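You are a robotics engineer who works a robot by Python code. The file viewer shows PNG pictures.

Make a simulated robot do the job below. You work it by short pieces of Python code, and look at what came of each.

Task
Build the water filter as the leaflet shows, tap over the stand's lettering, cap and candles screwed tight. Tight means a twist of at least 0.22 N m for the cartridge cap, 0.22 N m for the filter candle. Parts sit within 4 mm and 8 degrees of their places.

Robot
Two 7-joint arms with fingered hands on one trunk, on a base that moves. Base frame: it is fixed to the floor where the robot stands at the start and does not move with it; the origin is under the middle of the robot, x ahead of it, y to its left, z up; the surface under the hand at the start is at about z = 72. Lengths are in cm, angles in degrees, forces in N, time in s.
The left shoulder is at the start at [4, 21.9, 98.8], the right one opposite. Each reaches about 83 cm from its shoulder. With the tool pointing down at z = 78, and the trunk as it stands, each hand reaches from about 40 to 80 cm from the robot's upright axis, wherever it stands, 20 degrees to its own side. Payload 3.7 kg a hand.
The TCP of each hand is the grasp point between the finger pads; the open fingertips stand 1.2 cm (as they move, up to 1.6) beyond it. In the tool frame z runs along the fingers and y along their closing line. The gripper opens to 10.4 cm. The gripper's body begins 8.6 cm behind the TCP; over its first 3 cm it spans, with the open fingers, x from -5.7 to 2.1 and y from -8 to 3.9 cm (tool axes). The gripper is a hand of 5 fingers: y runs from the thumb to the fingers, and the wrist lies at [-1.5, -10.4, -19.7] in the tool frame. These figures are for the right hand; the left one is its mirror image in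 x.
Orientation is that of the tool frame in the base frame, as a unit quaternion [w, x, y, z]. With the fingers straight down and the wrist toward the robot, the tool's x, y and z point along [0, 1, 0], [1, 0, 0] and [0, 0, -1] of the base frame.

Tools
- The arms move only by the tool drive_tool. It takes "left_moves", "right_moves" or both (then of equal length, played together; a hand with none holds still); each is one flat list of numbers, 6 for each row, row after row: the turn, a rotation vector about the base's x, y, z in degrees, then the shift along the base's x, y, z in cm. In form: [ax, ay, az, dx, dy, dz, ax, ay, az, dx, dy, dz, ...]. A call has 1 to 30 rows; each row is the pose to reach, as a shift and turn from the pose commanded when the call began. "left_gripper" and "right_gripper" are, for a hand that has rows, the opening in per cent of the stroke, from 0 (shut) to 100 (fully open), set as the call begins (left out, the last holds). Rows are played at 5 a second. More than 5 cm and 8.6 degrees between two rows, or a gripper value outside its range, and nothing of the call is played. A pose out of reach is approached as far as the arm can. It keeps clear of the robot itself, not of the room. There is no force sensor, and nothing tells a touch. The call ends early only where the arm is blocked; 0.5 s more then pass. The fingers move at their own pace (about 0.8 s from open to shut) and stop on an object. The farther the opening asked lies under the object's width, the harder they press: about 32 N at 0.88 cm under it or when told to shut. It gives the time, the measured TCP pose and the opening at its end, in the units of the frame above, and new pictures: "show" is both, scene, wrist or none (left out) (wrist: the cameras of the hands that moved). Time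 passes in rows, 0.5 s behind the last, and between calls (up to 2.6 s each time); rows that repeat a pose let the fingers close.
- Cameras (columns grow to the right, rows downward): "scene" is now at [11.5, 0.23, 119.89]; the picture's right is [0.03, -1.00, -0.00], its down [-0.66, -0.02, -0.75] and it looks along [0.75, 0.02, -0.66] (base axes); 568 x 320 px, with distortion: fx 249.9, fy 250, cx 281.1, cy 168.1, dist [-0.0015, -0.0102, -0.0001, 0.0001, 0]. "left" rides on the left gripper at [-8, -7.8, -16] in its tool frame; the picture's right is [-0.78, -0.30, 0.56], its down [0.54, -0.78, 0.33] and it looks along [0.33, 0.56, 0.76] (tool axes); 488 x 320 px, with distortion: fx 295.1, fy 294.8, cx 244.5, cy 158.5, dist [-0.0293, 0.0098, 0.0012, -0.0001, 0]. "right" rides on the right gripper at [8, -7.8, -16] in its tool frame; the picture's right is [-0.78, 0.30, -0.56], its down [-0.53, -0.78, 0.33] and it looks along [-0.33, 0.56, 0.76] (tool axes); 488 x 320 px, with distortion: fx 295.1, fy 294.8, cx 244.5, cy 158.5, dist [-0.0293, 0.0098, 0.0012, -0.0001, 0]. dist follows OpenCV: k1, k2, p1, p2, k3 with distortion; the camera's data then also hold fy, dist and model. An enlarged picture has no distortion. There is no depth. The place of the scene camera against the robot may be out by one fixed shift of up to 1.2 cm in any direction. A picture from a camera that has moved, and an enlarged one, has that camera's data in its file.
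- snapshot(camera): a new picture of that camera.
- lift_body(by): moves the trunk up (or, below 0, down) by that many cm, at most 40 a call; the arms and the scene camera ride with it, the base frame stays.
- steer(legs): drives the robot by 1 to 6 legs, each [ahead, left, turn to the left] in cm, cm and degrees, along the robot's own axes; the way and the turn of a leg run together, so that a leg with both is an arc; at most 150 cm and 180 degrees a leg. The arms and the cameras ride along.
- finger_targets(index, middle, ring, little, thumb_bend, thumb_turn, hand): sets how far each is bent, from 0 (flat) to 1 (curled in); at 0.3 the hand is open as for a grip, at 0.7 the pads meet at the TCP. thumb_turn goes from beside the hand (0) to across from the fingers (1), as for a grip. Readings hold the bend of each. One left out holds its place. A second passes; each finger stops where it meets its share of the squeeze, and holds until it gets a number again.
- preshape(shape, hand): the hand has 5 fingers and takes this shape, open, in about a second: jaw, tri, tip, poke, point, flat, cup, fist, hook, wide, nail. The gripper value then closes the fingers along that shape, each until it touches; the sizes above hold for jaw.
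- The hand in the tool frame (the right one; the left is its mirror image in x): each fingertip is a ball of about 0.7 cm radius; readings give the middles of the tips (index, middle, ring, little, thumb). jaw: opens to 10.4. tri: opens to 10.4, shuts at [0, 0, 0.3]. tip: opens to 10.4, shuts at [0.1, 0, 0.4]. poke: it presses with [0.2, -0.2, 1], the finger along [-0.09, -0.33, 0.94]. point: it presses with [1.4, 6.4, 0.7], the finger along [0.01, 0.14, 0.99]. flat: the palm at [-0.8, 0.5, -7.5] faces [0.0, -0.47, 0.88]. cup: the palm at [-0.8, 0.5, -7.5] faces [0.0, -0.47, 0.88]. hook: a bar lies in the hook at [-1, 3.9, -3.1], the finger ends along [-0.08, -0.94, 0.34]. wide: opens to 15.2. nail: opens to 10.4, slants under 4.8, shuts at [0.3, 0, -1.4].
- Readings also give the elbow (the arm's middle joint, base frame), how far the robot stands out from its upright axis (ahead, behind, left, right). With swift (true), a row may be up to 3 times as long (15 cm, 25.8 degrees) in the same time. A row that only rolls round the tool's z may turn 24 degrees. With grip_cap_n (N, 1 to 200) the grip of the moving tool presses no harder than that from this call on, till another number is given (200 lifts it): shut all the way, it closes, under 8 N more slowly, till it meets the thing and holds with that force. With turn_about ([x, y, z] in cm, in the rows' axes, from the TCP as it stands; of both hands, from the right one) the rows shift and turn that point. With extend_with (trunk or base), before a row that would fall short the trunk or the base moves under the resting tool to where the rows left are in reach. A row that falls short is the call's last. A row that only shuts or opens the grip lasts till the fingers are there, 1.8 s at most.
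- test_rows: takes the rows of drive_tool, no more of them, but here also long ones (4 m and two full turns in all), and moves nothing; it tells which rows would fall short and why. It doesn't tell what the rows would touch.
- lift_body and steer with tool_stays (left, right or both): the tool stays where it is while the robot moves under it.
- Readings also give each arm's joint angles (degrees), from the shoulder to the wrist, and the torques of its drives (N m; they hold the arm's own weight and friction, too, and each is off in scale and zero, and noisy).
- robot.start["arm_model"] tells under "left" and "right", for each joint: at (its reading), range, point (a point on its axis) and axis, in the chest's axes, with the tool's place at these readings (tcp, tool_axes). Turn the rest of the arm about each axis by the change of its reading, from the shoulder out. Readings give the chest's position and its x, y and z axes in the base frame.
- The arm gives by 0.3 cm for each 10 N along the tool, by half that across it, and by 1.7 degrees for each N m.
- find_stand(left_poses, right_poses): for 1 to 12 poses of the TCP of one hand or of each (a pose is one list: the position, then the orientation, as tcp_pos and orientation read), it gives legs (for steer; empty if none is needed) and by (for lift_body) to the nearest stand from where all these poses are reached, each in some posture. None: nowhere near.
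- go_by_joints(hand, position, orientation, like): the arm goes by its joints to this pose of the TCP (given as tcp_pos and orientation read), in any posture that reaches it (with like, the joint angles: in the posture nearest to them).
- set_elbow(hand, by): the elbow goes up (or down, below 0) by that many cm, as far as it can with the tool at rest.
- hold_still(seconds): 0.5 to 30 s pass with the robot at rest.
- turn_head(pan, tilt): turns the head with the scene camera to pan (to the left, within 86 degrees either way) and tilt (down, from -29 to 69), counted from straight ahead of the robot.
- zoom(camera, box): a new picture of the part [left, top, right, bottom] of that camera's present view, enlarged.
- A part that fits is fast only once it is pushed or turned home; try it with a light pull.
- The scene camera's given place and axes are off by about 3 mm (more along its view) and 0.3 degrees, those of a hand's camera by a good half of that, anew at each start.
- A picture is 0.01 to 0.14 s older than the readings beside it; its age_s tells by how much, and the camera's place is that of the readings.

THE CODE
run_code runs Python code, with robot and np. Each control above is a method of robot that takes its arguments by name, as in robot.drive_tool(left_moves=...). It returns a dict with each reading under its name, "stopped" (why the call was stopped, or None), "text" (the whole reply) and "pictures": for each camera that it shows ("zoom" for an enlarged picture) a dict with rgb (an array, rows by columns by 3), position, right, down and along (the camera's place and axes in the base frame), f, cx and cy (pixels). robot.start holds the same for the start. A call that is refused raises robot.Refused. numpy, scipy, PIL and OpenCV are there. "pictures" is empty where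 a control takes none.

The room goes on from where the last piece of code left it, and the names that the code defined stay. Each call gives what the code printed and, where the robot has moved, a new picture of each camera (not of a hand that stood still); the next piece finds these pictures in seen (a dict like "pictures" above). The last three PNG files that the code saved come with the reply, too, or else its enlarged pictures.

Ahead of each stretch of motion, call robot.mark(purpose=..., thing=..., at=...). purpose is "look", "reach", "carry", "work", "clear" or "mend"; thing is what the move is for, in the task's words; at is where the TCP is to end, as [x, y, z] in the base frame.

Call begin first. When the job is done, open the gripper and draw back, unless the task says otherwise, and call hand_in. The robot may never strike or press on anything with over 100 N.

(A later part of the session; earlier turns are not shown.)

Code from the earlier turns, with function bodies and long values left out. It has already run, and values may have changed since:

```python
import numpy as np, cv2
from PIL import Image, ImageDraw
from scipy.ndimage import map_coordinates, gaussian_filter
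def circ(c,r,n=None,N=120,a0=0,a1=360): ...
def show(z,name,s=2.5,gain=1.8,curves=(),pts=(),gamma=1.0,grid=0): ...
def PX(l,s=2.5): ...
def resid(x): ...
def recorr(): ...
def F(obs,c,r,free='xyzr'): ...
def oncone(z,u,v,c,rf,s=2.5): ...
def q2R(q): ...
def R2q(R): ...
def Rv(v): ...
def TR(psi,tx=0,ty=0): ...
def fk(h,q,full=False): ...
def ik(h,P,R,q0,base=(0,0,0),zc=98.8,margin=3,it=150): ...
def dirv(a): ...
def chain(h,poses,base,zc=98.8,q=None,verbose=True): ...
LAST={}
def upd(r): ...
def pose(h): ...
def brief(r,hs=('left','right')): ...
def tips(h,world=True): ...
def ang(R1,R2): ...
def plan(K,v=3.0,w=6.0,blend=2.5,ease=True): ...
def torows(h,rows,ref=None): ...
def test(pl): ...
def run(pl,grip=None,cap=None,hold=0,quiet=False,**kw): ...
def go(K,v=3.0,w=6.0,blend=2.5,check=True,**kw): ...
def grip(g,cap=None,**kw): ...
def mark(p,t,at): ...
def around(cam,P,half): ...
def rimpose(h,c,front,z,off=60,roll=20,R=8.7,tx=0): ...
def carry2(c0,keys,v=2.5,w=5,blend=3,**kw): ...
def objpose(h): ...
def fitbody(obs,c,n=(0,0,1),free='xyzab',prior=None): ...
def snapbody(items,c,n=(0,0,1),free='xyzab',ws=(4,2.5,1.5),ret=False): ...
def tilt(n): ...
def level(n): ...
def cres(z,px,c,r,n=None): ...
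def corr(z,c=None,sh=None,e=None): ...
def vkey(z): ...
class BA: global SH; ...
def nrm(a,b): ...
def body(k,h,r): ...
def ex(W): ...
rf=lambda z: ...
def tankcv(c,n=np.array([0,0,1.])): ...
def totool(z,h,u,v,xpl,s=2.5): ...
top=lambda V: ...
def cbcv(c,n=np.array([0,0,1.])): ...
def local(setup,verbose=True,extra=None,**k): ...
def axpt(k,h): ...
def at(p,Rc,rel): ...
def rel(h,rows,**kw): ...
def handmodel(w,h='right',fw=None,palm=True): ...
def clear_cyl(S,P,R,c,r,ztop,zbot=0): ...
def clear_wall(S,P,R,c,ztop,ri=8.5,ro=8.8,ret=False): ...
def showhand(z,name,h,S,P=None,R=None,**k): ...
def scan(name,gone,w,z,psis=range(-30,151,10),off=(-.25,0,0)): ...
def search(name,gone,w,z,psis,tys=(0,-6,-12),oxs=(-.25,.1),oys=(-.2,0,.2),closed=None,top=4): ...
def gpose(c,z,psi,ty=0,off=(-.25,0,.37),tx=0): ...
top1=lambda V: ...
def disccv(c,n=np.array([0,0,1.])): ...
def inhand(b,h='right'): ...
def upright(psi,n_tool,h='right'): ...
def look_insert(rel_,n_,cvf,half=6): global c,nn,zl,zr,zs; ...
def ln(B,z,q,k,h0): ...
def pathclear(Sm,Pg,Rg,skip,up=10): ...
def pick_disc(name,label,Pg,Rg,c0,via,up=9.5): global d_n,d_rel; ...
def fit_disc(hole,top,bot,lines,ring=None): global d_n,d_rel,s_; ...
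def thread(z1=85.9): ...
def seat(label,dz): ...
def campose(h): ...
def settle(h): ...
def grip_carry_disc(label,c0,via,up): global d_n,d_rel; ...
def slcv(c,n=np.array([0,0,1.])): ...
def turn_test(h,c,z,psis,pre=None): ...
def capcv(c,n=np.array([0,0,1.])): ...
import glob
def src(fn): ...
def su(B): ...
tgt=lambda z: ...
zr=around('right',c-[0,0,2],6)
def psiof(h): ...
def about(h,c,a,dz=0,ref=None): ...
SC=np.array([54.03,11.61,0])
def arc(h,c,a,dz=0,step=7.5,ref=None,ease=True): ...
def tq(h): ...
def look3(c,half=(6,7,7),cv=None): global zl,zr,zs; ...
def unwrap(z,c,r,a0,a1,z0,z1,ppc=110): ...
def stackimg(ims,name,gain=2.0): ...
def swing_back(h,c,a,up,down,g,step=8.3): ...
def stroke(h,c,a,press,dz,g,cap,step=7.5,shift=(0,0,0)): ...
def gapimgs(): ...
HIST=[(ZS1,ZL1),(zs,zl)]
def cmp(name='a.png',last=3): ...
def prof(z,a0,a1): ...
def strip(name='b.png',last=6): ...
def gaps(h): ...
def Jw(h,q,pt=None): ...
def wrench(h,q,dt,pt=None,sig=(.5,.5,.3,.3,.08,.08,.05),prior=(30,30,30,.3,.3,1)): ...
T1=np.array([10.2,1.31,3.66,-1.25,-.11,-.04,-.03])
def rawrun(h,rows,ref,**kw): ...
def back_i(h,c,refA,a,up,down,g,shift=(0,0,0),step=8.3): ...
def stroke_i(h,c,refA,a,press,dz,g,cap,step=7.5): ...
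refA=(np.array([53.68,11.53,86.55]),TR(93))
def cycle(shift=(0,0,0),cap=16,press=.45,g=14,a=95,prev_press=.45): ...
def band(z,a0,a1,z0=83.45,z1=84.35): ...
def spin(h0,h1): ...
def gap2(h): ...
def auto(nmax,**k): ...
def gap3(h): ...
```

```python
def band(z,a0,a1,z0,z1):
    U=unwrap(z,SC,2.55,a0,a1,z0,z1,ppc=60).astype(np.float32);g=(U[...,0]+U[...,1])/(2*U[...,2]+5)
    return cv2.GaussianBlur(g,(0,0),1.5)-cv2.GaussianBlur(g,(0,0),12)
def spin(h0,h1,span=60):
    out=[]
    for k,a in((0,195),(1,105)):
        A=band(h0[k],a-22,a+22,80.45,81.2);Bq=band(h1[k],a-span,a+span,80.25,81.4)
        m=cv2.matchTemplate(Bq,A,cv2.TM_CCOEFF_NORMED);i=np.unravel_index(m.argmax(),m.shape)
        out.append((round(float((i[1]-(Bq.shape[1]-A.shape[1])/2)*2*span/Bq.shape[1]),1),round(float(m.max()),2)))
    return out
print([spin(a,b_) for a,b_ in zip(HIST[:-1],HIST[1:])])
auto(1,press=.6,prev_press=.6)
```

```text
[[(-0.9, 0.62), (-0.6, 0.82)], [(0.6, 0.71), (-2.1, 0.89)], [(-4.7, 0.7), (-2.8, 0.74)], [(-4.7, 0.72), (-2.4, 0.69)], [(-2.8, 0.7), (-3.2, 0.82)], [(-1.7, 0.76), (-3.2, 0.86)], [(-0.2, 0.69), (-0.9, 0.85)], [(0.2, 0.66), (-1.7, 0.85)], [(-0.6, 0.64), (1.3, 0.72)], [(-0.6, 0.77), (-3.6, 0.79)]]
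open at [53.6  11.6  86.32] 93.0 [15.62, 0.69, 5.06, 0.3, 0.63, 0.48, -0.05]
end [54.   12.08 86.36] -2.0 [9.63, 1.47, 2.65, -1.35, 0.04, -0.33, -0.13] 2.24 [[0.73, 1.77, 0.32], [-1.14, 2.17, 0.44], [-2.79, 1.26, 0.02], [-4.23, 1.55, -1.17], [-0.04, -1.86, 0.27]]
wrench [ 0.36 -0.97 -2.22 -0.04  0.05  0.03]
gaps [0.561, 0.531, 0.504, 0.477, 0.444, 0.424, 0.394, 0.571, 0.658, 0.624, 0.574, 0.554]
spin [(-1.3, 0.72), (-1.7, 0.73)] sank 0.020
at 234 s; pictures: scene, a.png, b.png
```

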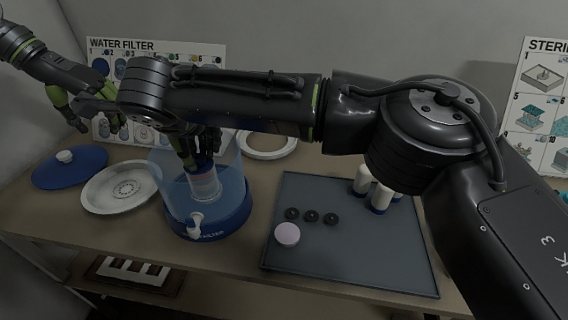

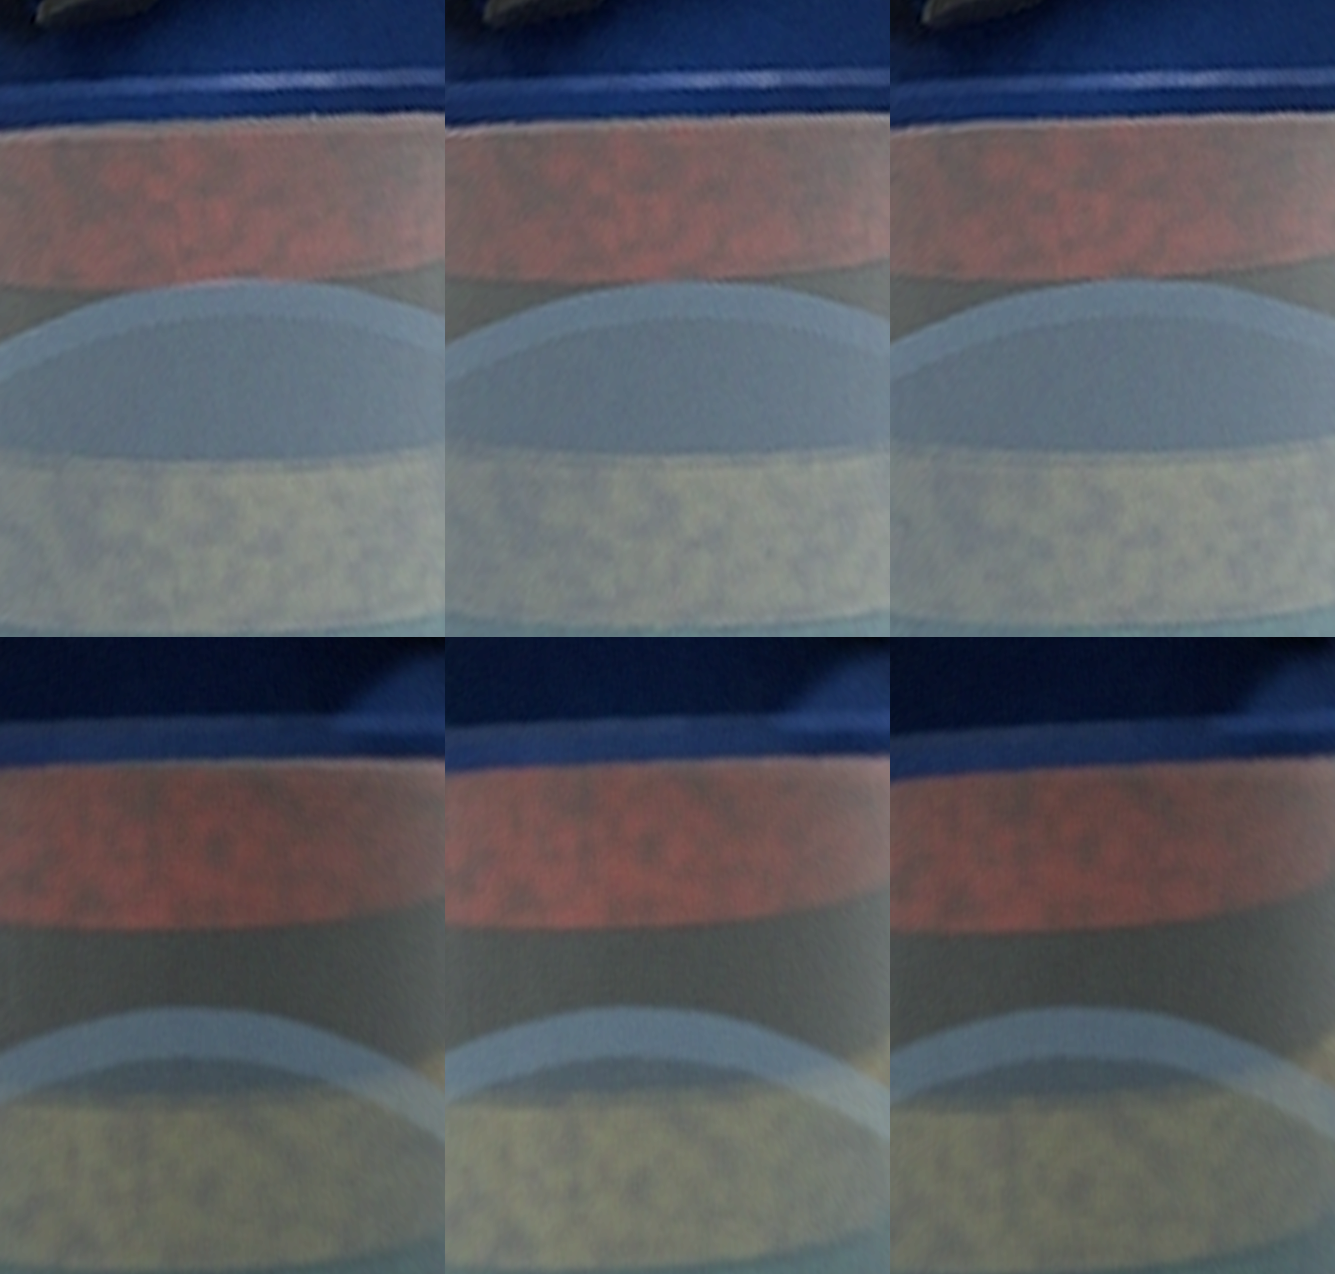

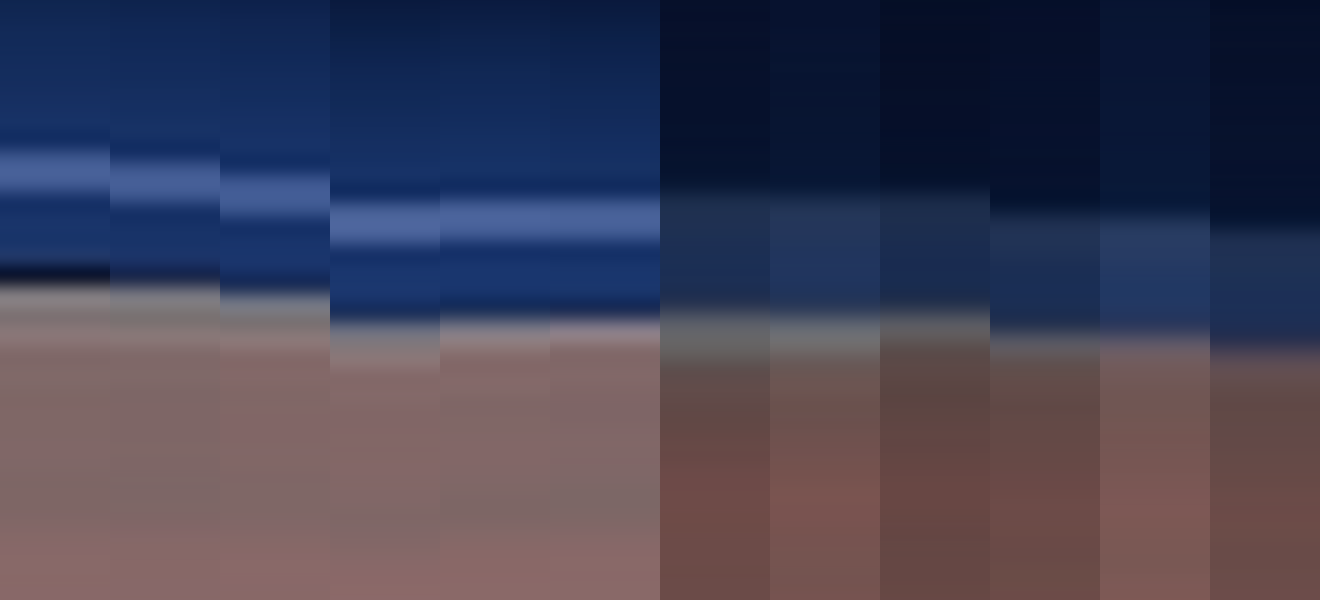

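```python
s_=robot.snapshot(camera='scene');print([k for k in s_ if k!='pictures'])
auto(1,press=1.3,prev_press=.6,cap=22,g=10)
```

```text
['stopped', 'text', 'taken']
open at [53.68 11.64 86.33] 93.0 [15.47, 0.99, 5.06, 0.6, 0.52, 0.49, -0.03]
end [54.1  12.31 86.23] -2.0 [5.39, 1.42, -0.65, -0.05, 0.97, -0.82, -0.16] 2.27 [[0.56, 1.75, 0.34], [-1.11, 2.09, 0.4], [-2.79, 1.21, 0.1], [-4.34, 1.37, -1.22], [-0.18, -1.8, 0.16]]
wrench [ -0.37  -2.5  -13.29   0.15  -0.28   0.04]
gaps [0.561, 0.531, 0.504, 0.477, 0.444, 0.424, 0.394, 0.571, 0.658, 0.624, 0.574, 0.554, 0.551]
spin [(0.9, 0.78), (0.9, 0.87)] sank 0.013
at 242 s; pictures: scene, a.png, b.png
```

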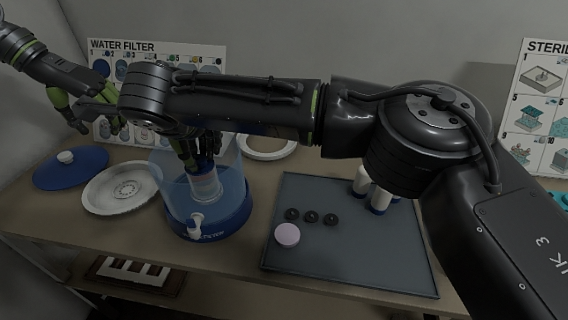

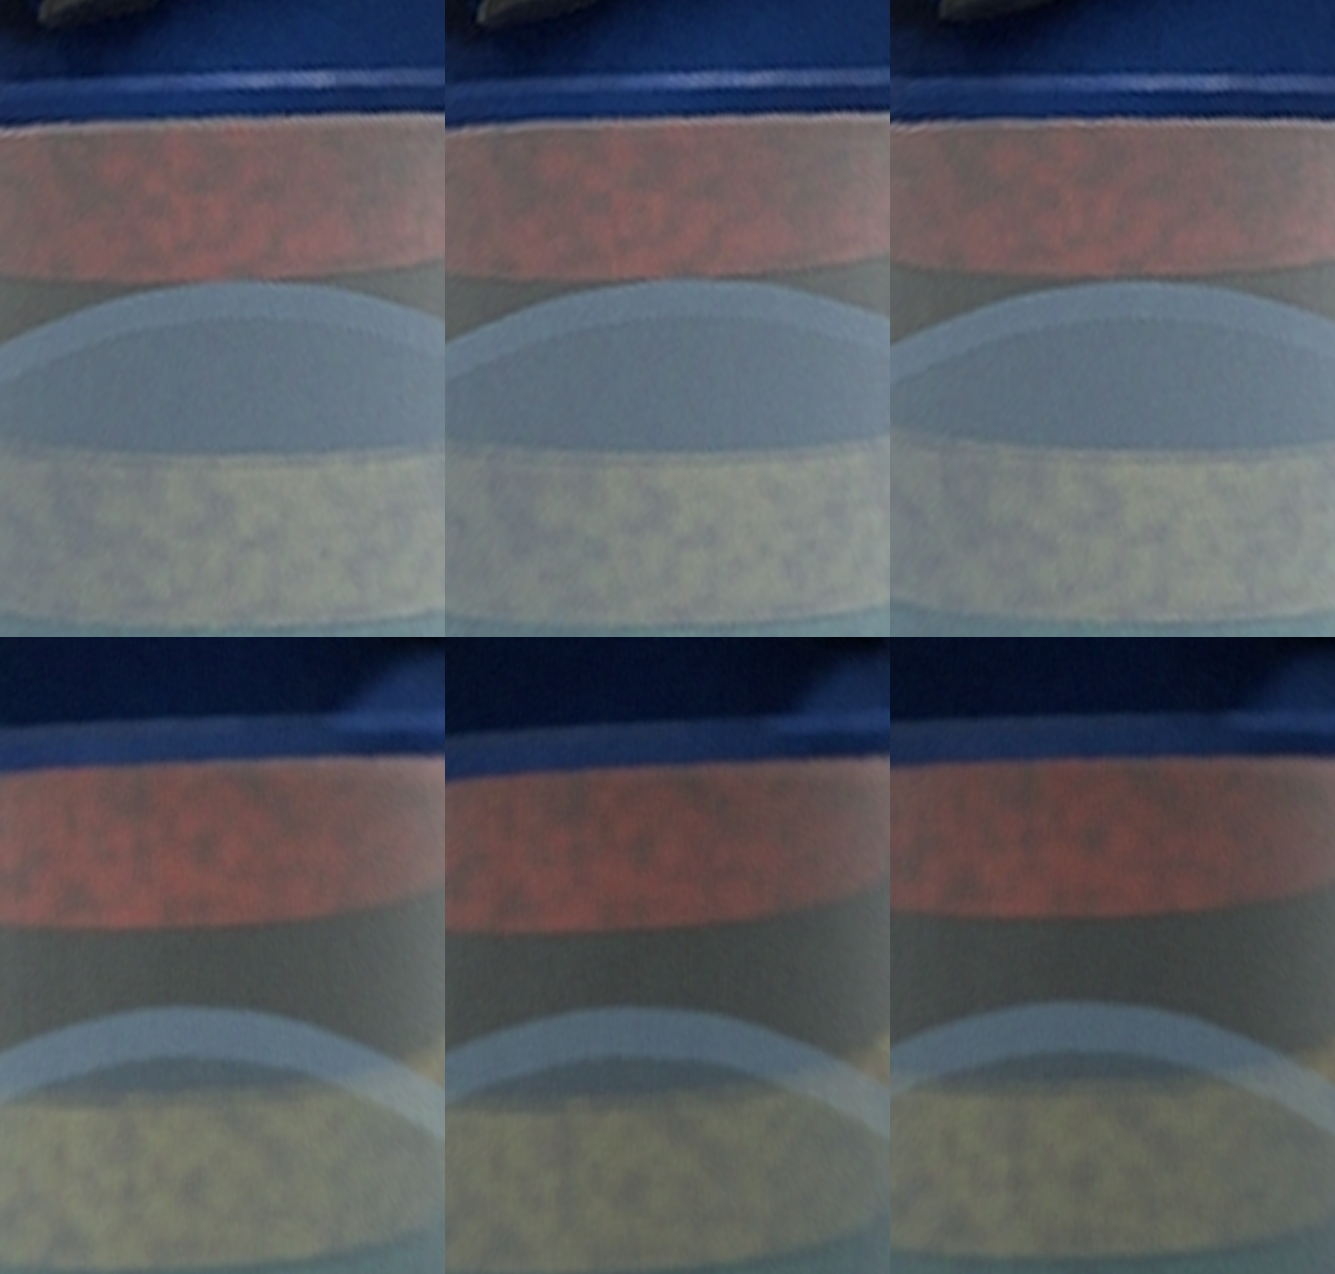

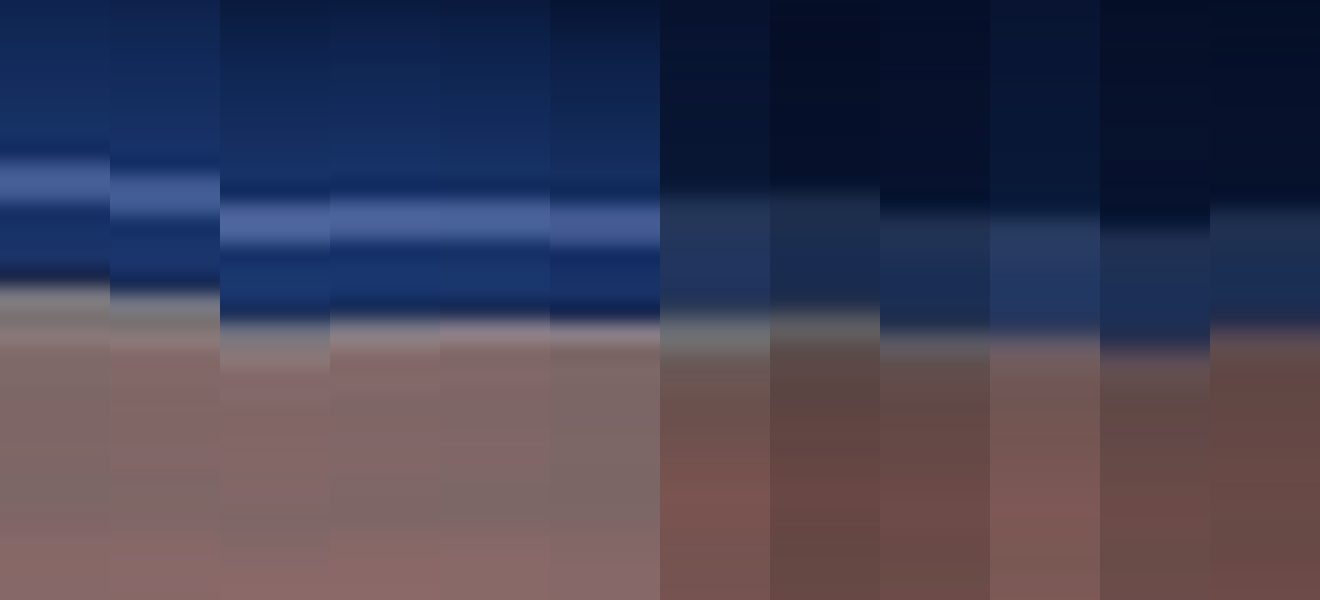

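```python
T2=np.array(tq('right'))
def gap4(h):
    U=unwrap(h[0],SC,2.9,165,180,82.6,85.8,ppc=300).astype(float).mean(1);zz=np.linspace(85.8,82.6,len(U));g=gaussian_filter(U,(5,0))
    d=np.gradient(g[:,0]-g[:,1]);m=(zz>83.0)&(zz<83.6);l=np.where(m)[0][np.argmin(d[m])]
    d=np.gradient(g[:,0]-g[:,2]);m=(zz>84.4)&(zz<85.1);t=np.where(m)[0][np.argmax(d[m])]
    return round(float(zz[t]-zz[l]),3)
auto(1,press=1.3,prev_press=1.3,cap=22,g=10)
print([gap4(h) for h in HIST]);print(wrench('right',LAST['right_joint angles'],np.array(tq('right'))-T2,pt=(-.3,.1,.37))[0])
```

```text
open at [53.76 11.56 86.43] 93.0 [16.16, 0.19, 5.13, 0.13, 0.63, 0.46, -0.05]
end [53.89 12.36 86.18] -1.1 [5.21, 2.82, -1.78, -1.05, 1.16, -1.85, -0.11] 2.29 [[0.6, 1.51, 0.23], [-1.18, 2.26, 0.37], [-2.71, 1.53, -0.01], [-4.3, 1.64, -1.24], [-1.04, -1.79, 0.03]]
wrench [ -0.43  -5.91 -14.07   0.11   0.    -0.23]
gaps [0.561, 0.531, 0.504, 0.477, 0.444, 0.424, 0.394, 0.571, 0.658, 0.624, 0.574, 0.554, 0.551, 0.611]
spin [(-17.4, 0.3), (-2.8, 0.47)] sank 0.004
[1.752, 1.732, 1.702, 1.688, 1.668, 1.648, 1.598, 1.565, 1.538, 1.512, 1.452, 1.455, 1.391, 1.335]
[-0.15 -3.38 -0.76 -0.05  0.26 -0.28]
at 250 s; pictures: scene, a.png, b.png
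```

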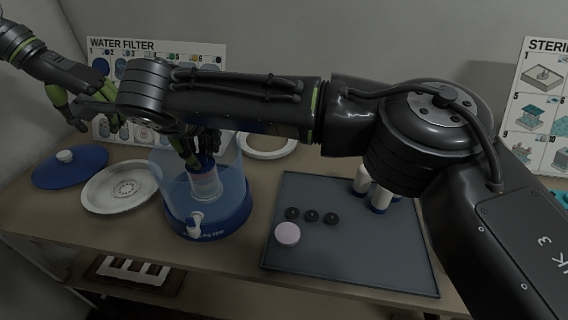

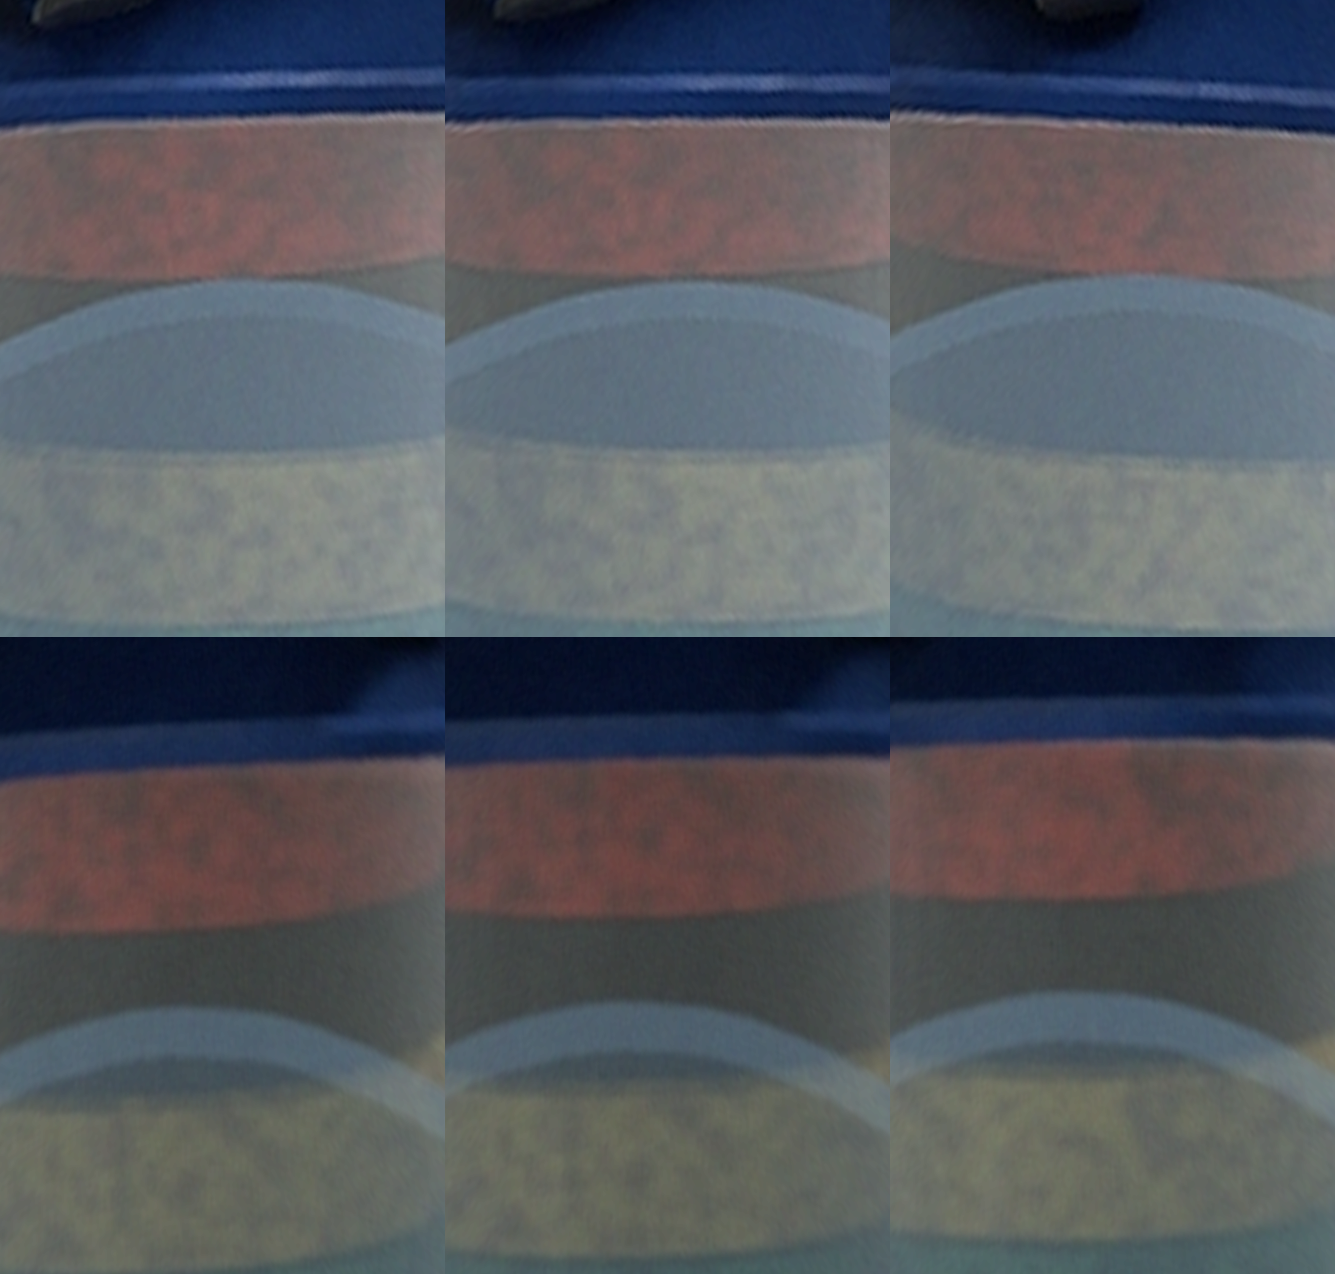

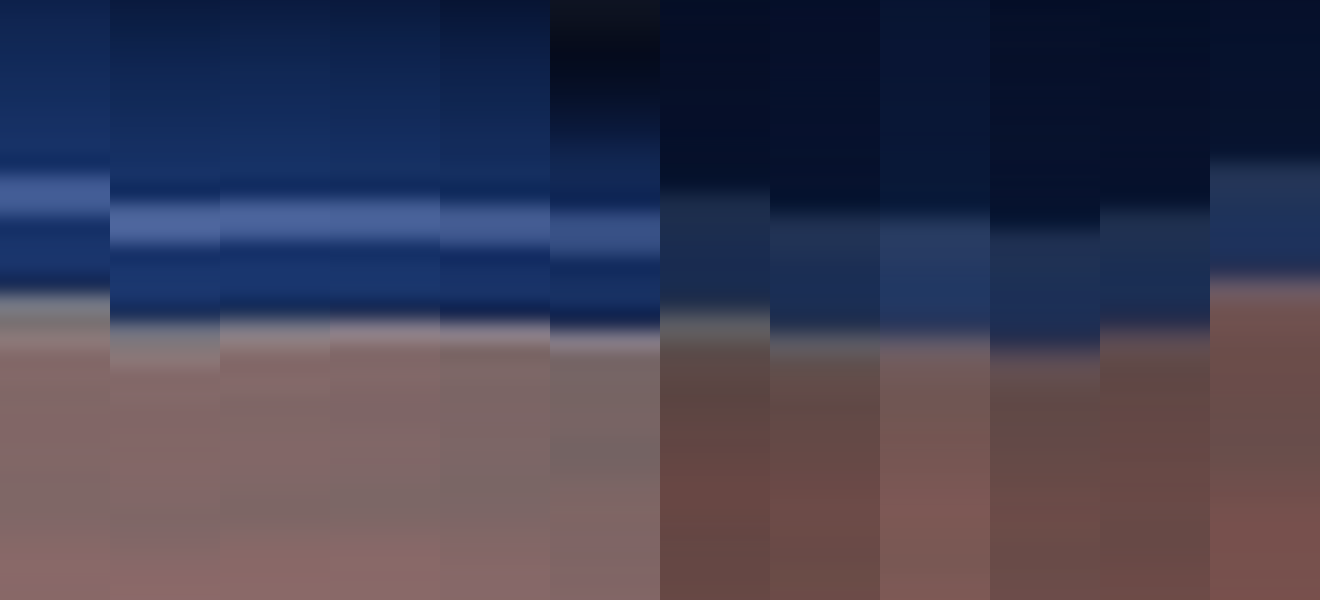

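```python
look3(np.array([54.03,11.6,83.]),half=(8,9,9))
zt=around('scene',np.array([43,11.7,77.]),9);show(zt,'d.png',curves=[circ([53.82,11.55,76.9],9.5)])
A=np.concatenate([unwrap(h[0],SC,2.55,125,265,83.0,84.7,ppc=150) for h in HIST[-2:]]+[unwrap(h[1],SC,2.55,35,175,83.0,84.7,ppc=150) for h in HIST[-2:]],0)
Image.fromarray(np.clip((A-A.mean((0,1)))*5+128,0,255).astype(np.uint8)).save('e.png')
show(zr,'a.png')
```

```text
at 250 s; pictures: d.png, e.png, a.png
```

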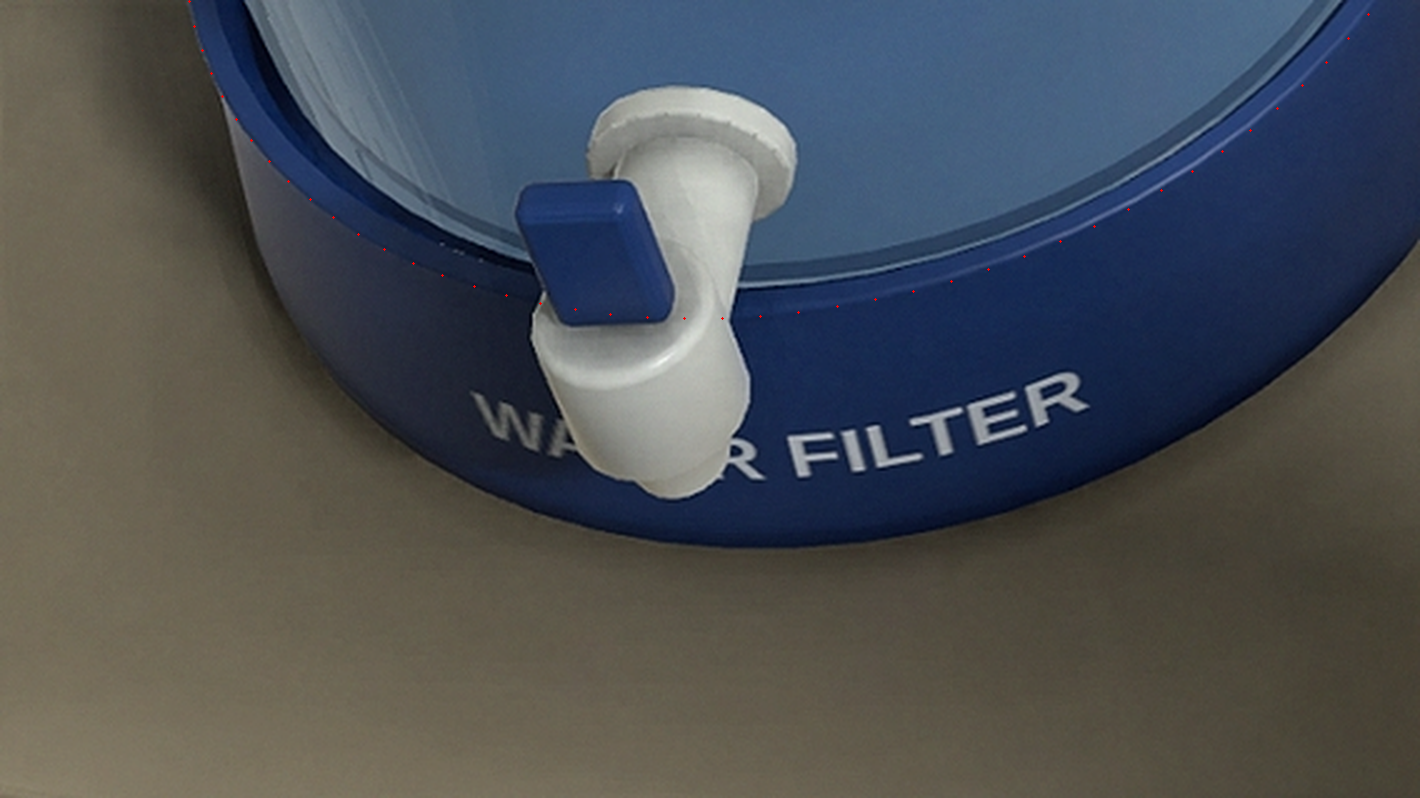

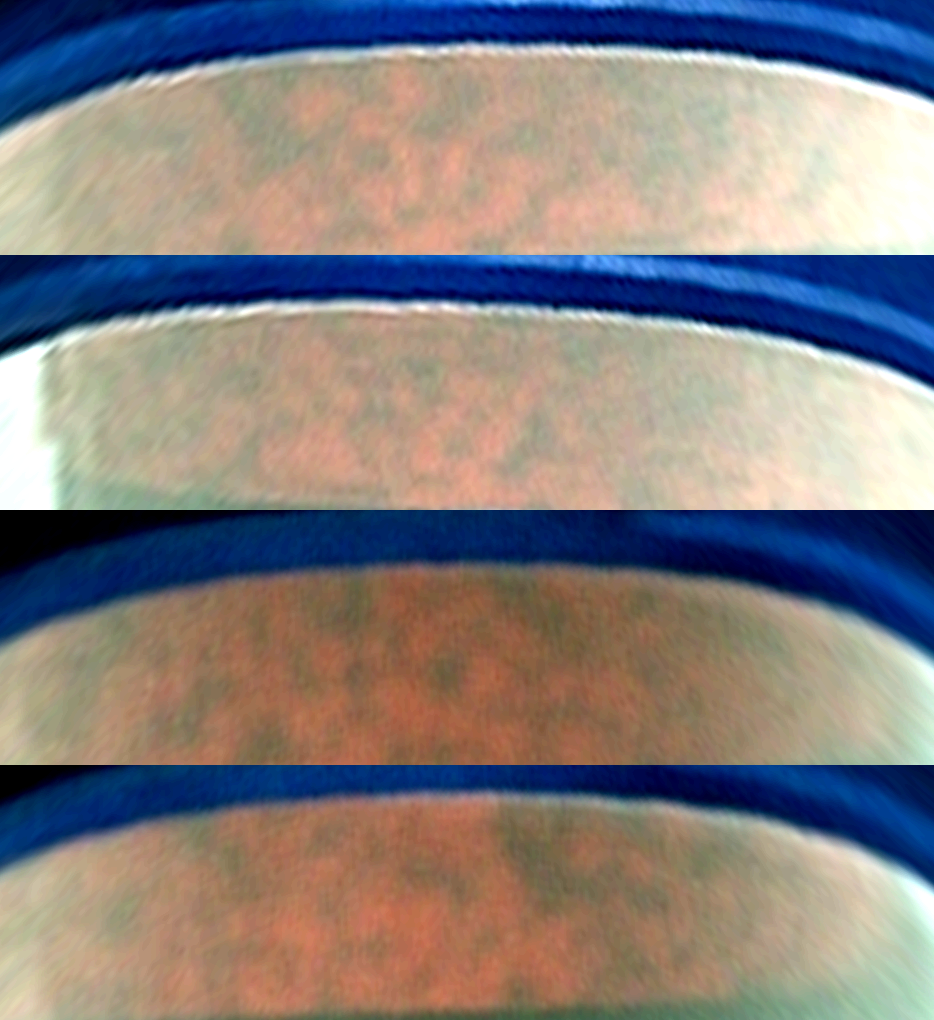

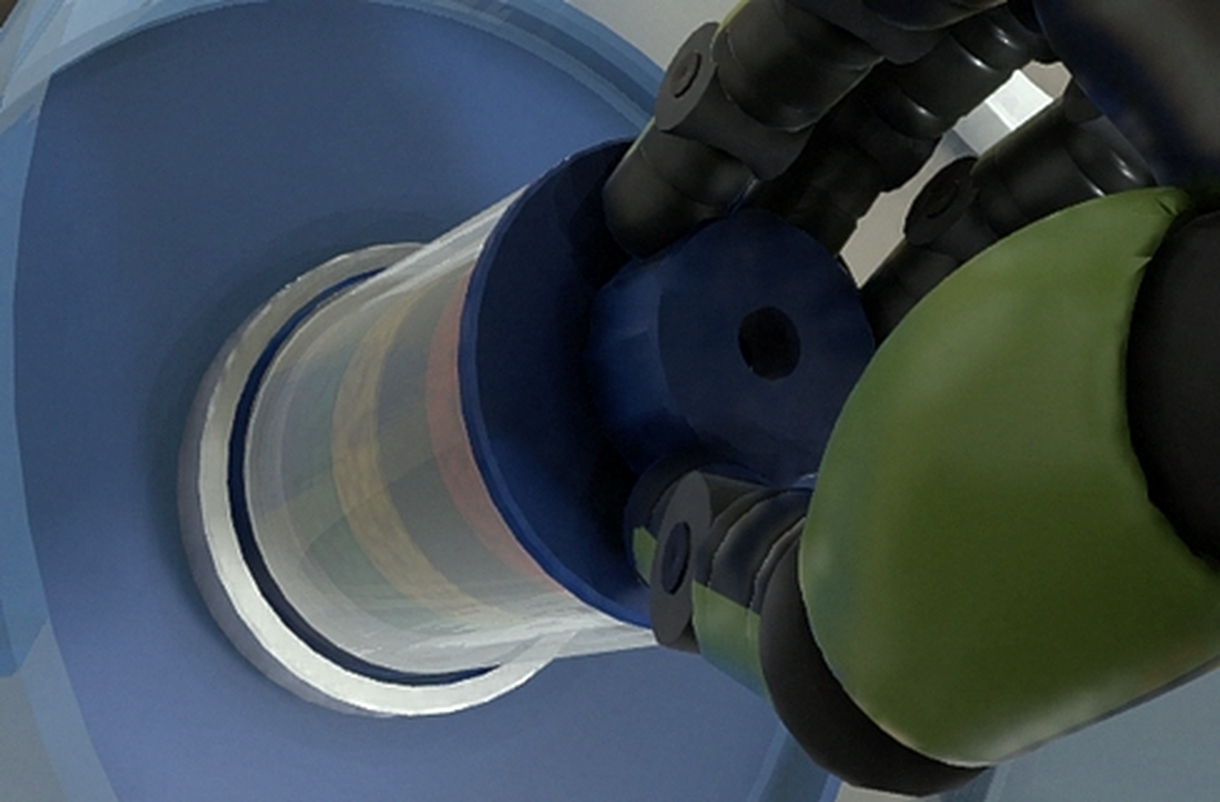

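```python
T3=np.array(tq('right'))
refS=about('right',SC,-55,0,refA)   # start of a 40 degree stroke
mark('reach','cartridge cap',refS[0])
back_i('right',SC,refS,40,1.3+.28,.28,38);print('open at',pose('right')[0],'%.1f'%psiof('right'),tq('right'))
mark('work','cartridge cap',about('right',SC,-40,0,refS)[0])
rows=[refS]*2+[(refS[0]-[0,0,d],refS[1]) for d in(.6,1.3,1.9)]
A=arc('right',SC,-28,0,5,ref=refS)
rows+=[(p+np.array([0,.15*(i+1)/len(A),-2.1]),q) for i,(p,q) in enumerate(A)]
r=rawrun('right',rows,refS,right_gripper=5,grip_cap_n=28);refM=rows[-1]
print('end',pose('right')[0],'%.1f'%psiof('right'),tq('right'),LAST['right_gripper_width'],LAST['right_fingertips'])
print('wrench',wrench('right',LAST['right_joint angles'],np.array(tq('right'))-T1,pt=(-.3,.1,.37))[0])
HIST.append(gapimgs());print(spin(HIST[-2],HIST[-1]));cmp()
zr=around('right',np.array([54.03,11.6,84.]),8);show(zr,'b.png')
```

```text
open at [53.81 11.72 86.21] 37.8 [14.71, 1.14, 6.99, -0.67, -0.23, 0.77, -0.05]
end [53.65 12.57 86.12] 10.8 [0.29, 0.94, -5.52, -0.94, 1.34, -1.86, 0.03] 2.06 [[0.62, 1.29, 0.17], [-1.14, 2.25, 0.37], [-2.78, 1.29, 0.0], [-4.23, 1.49, -1.22], [-1.01, -1.78, 0.09]]
wrench [  3.25  -0.99 -26.73  -0.12  -0.28  -0.5 ]
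[(-12.2, 0.7), (-10.7, 0.85)]
at 255 s; pictures: scene, right, a.png, b.png
```

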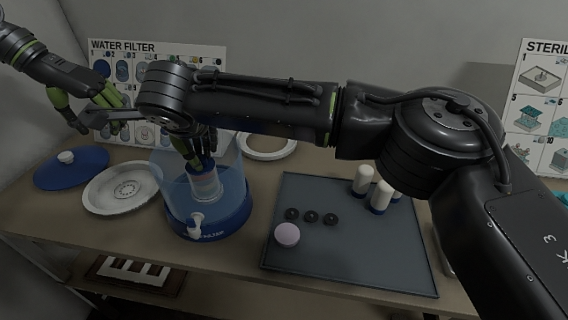

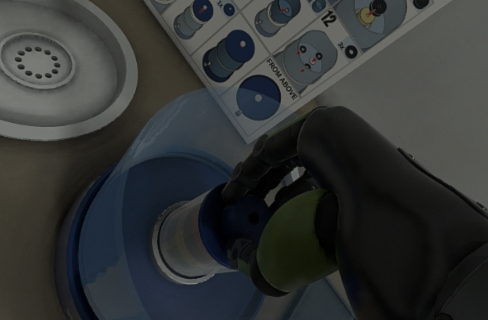

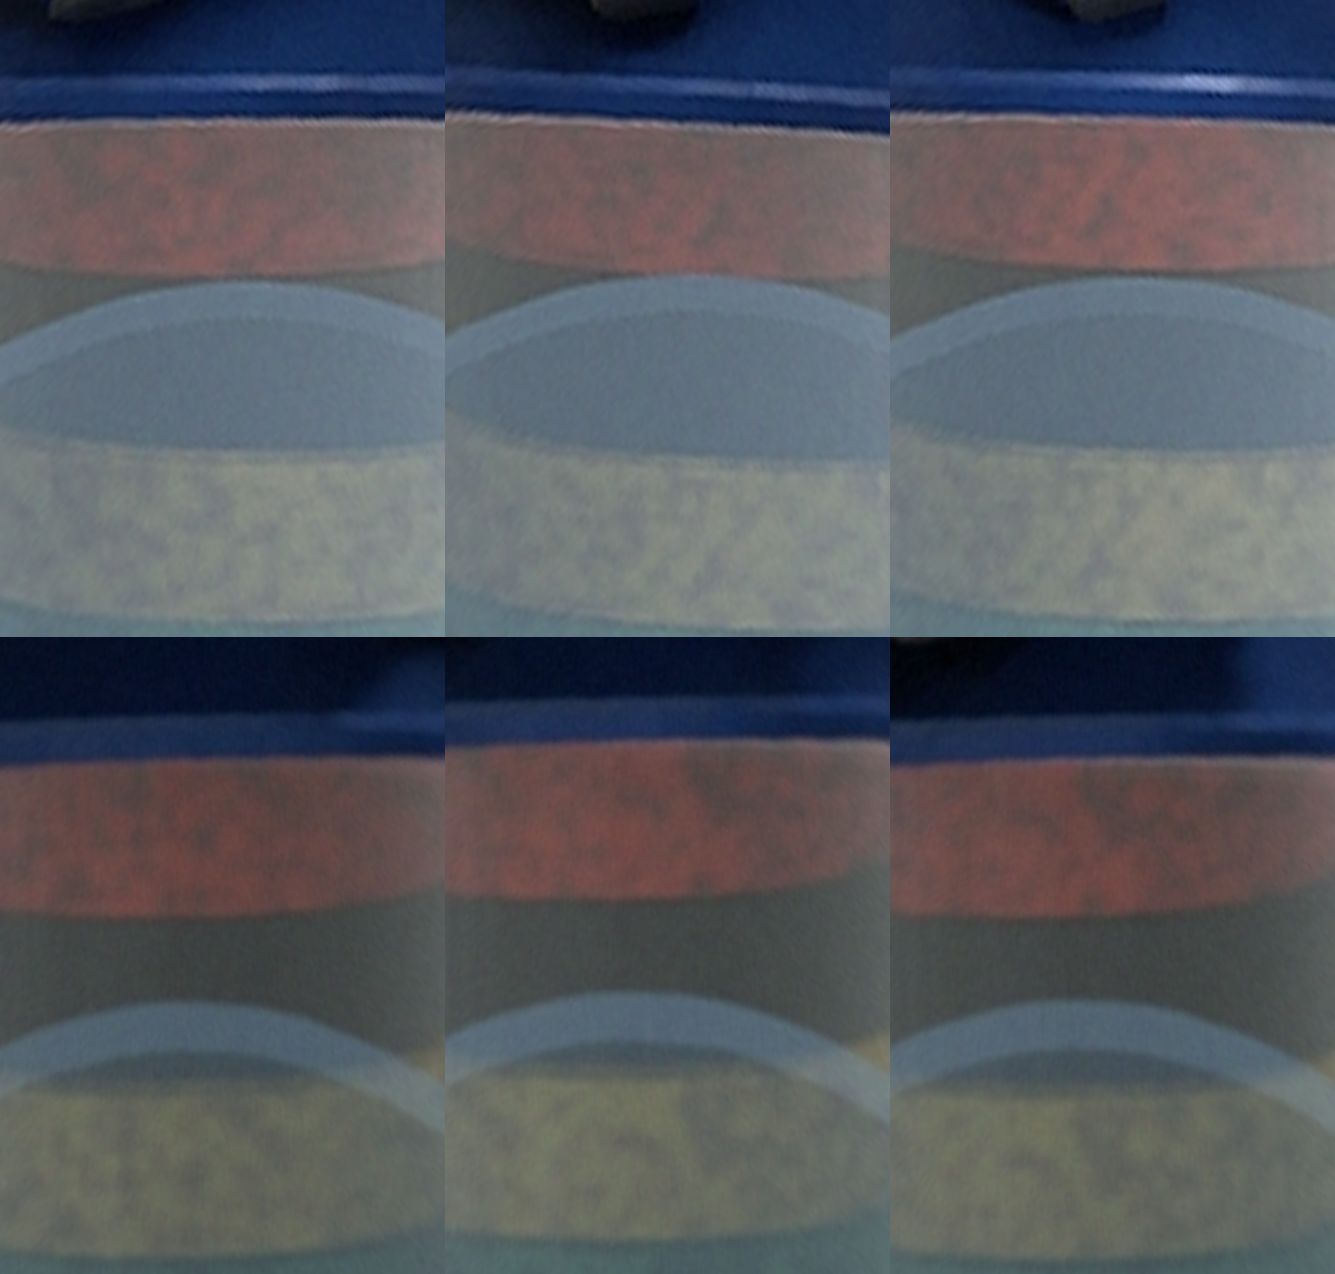

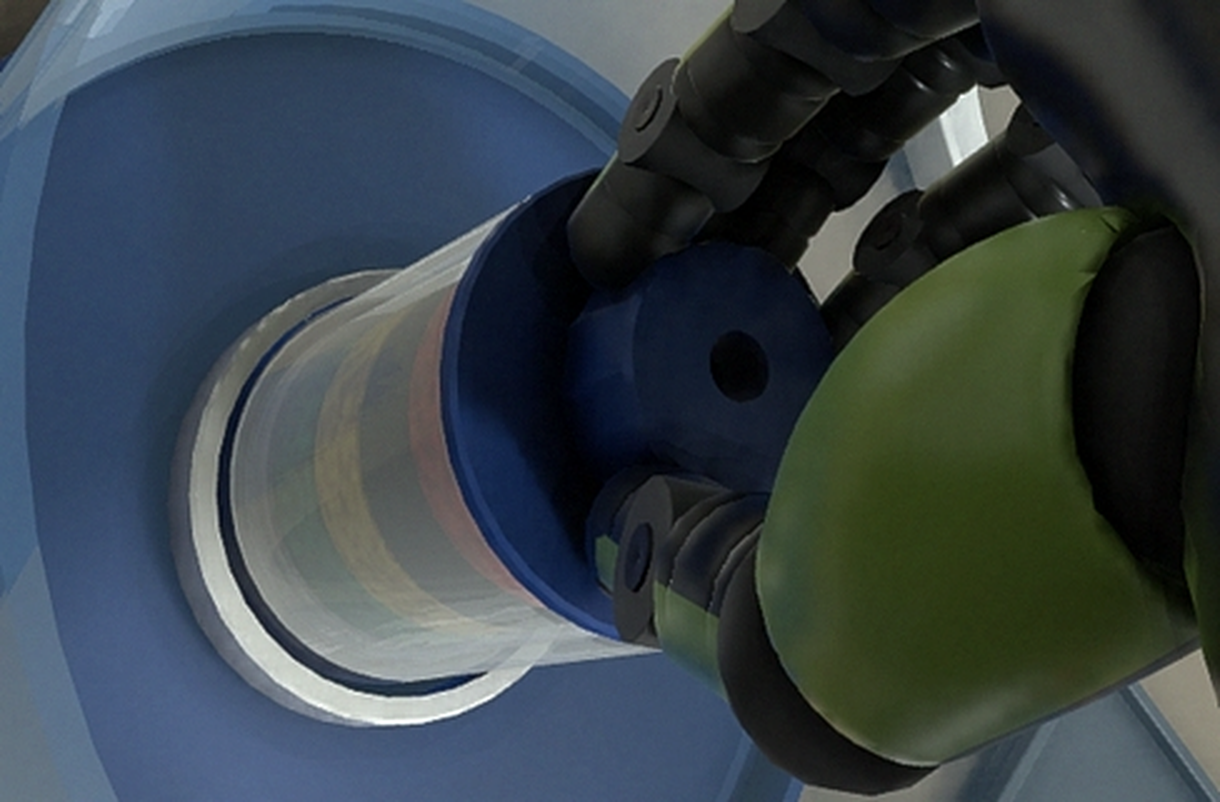

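```python
zs=around('scene',np.array([78.25,-2.6,73.]),14);show(zs,'a.png',gain=1.4)
zr=around('right',np.array([74,14,82.]),22);show(zr,'b.png',gain=2.5)
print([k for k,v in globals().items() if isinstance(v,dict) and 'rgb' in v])
print(glob.glob('*.png'))
```

```text
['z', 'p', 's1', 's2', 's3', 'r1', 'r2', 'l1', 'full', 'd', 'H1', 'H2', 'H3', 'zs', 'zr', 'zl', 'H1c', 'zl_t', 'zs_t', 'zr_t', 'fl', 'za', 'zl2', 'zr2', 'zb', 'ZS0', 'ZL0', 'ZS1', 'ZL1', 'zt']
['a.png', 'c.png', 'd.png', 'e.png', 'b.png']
at 255 s; pictures: a.png, b.png
```

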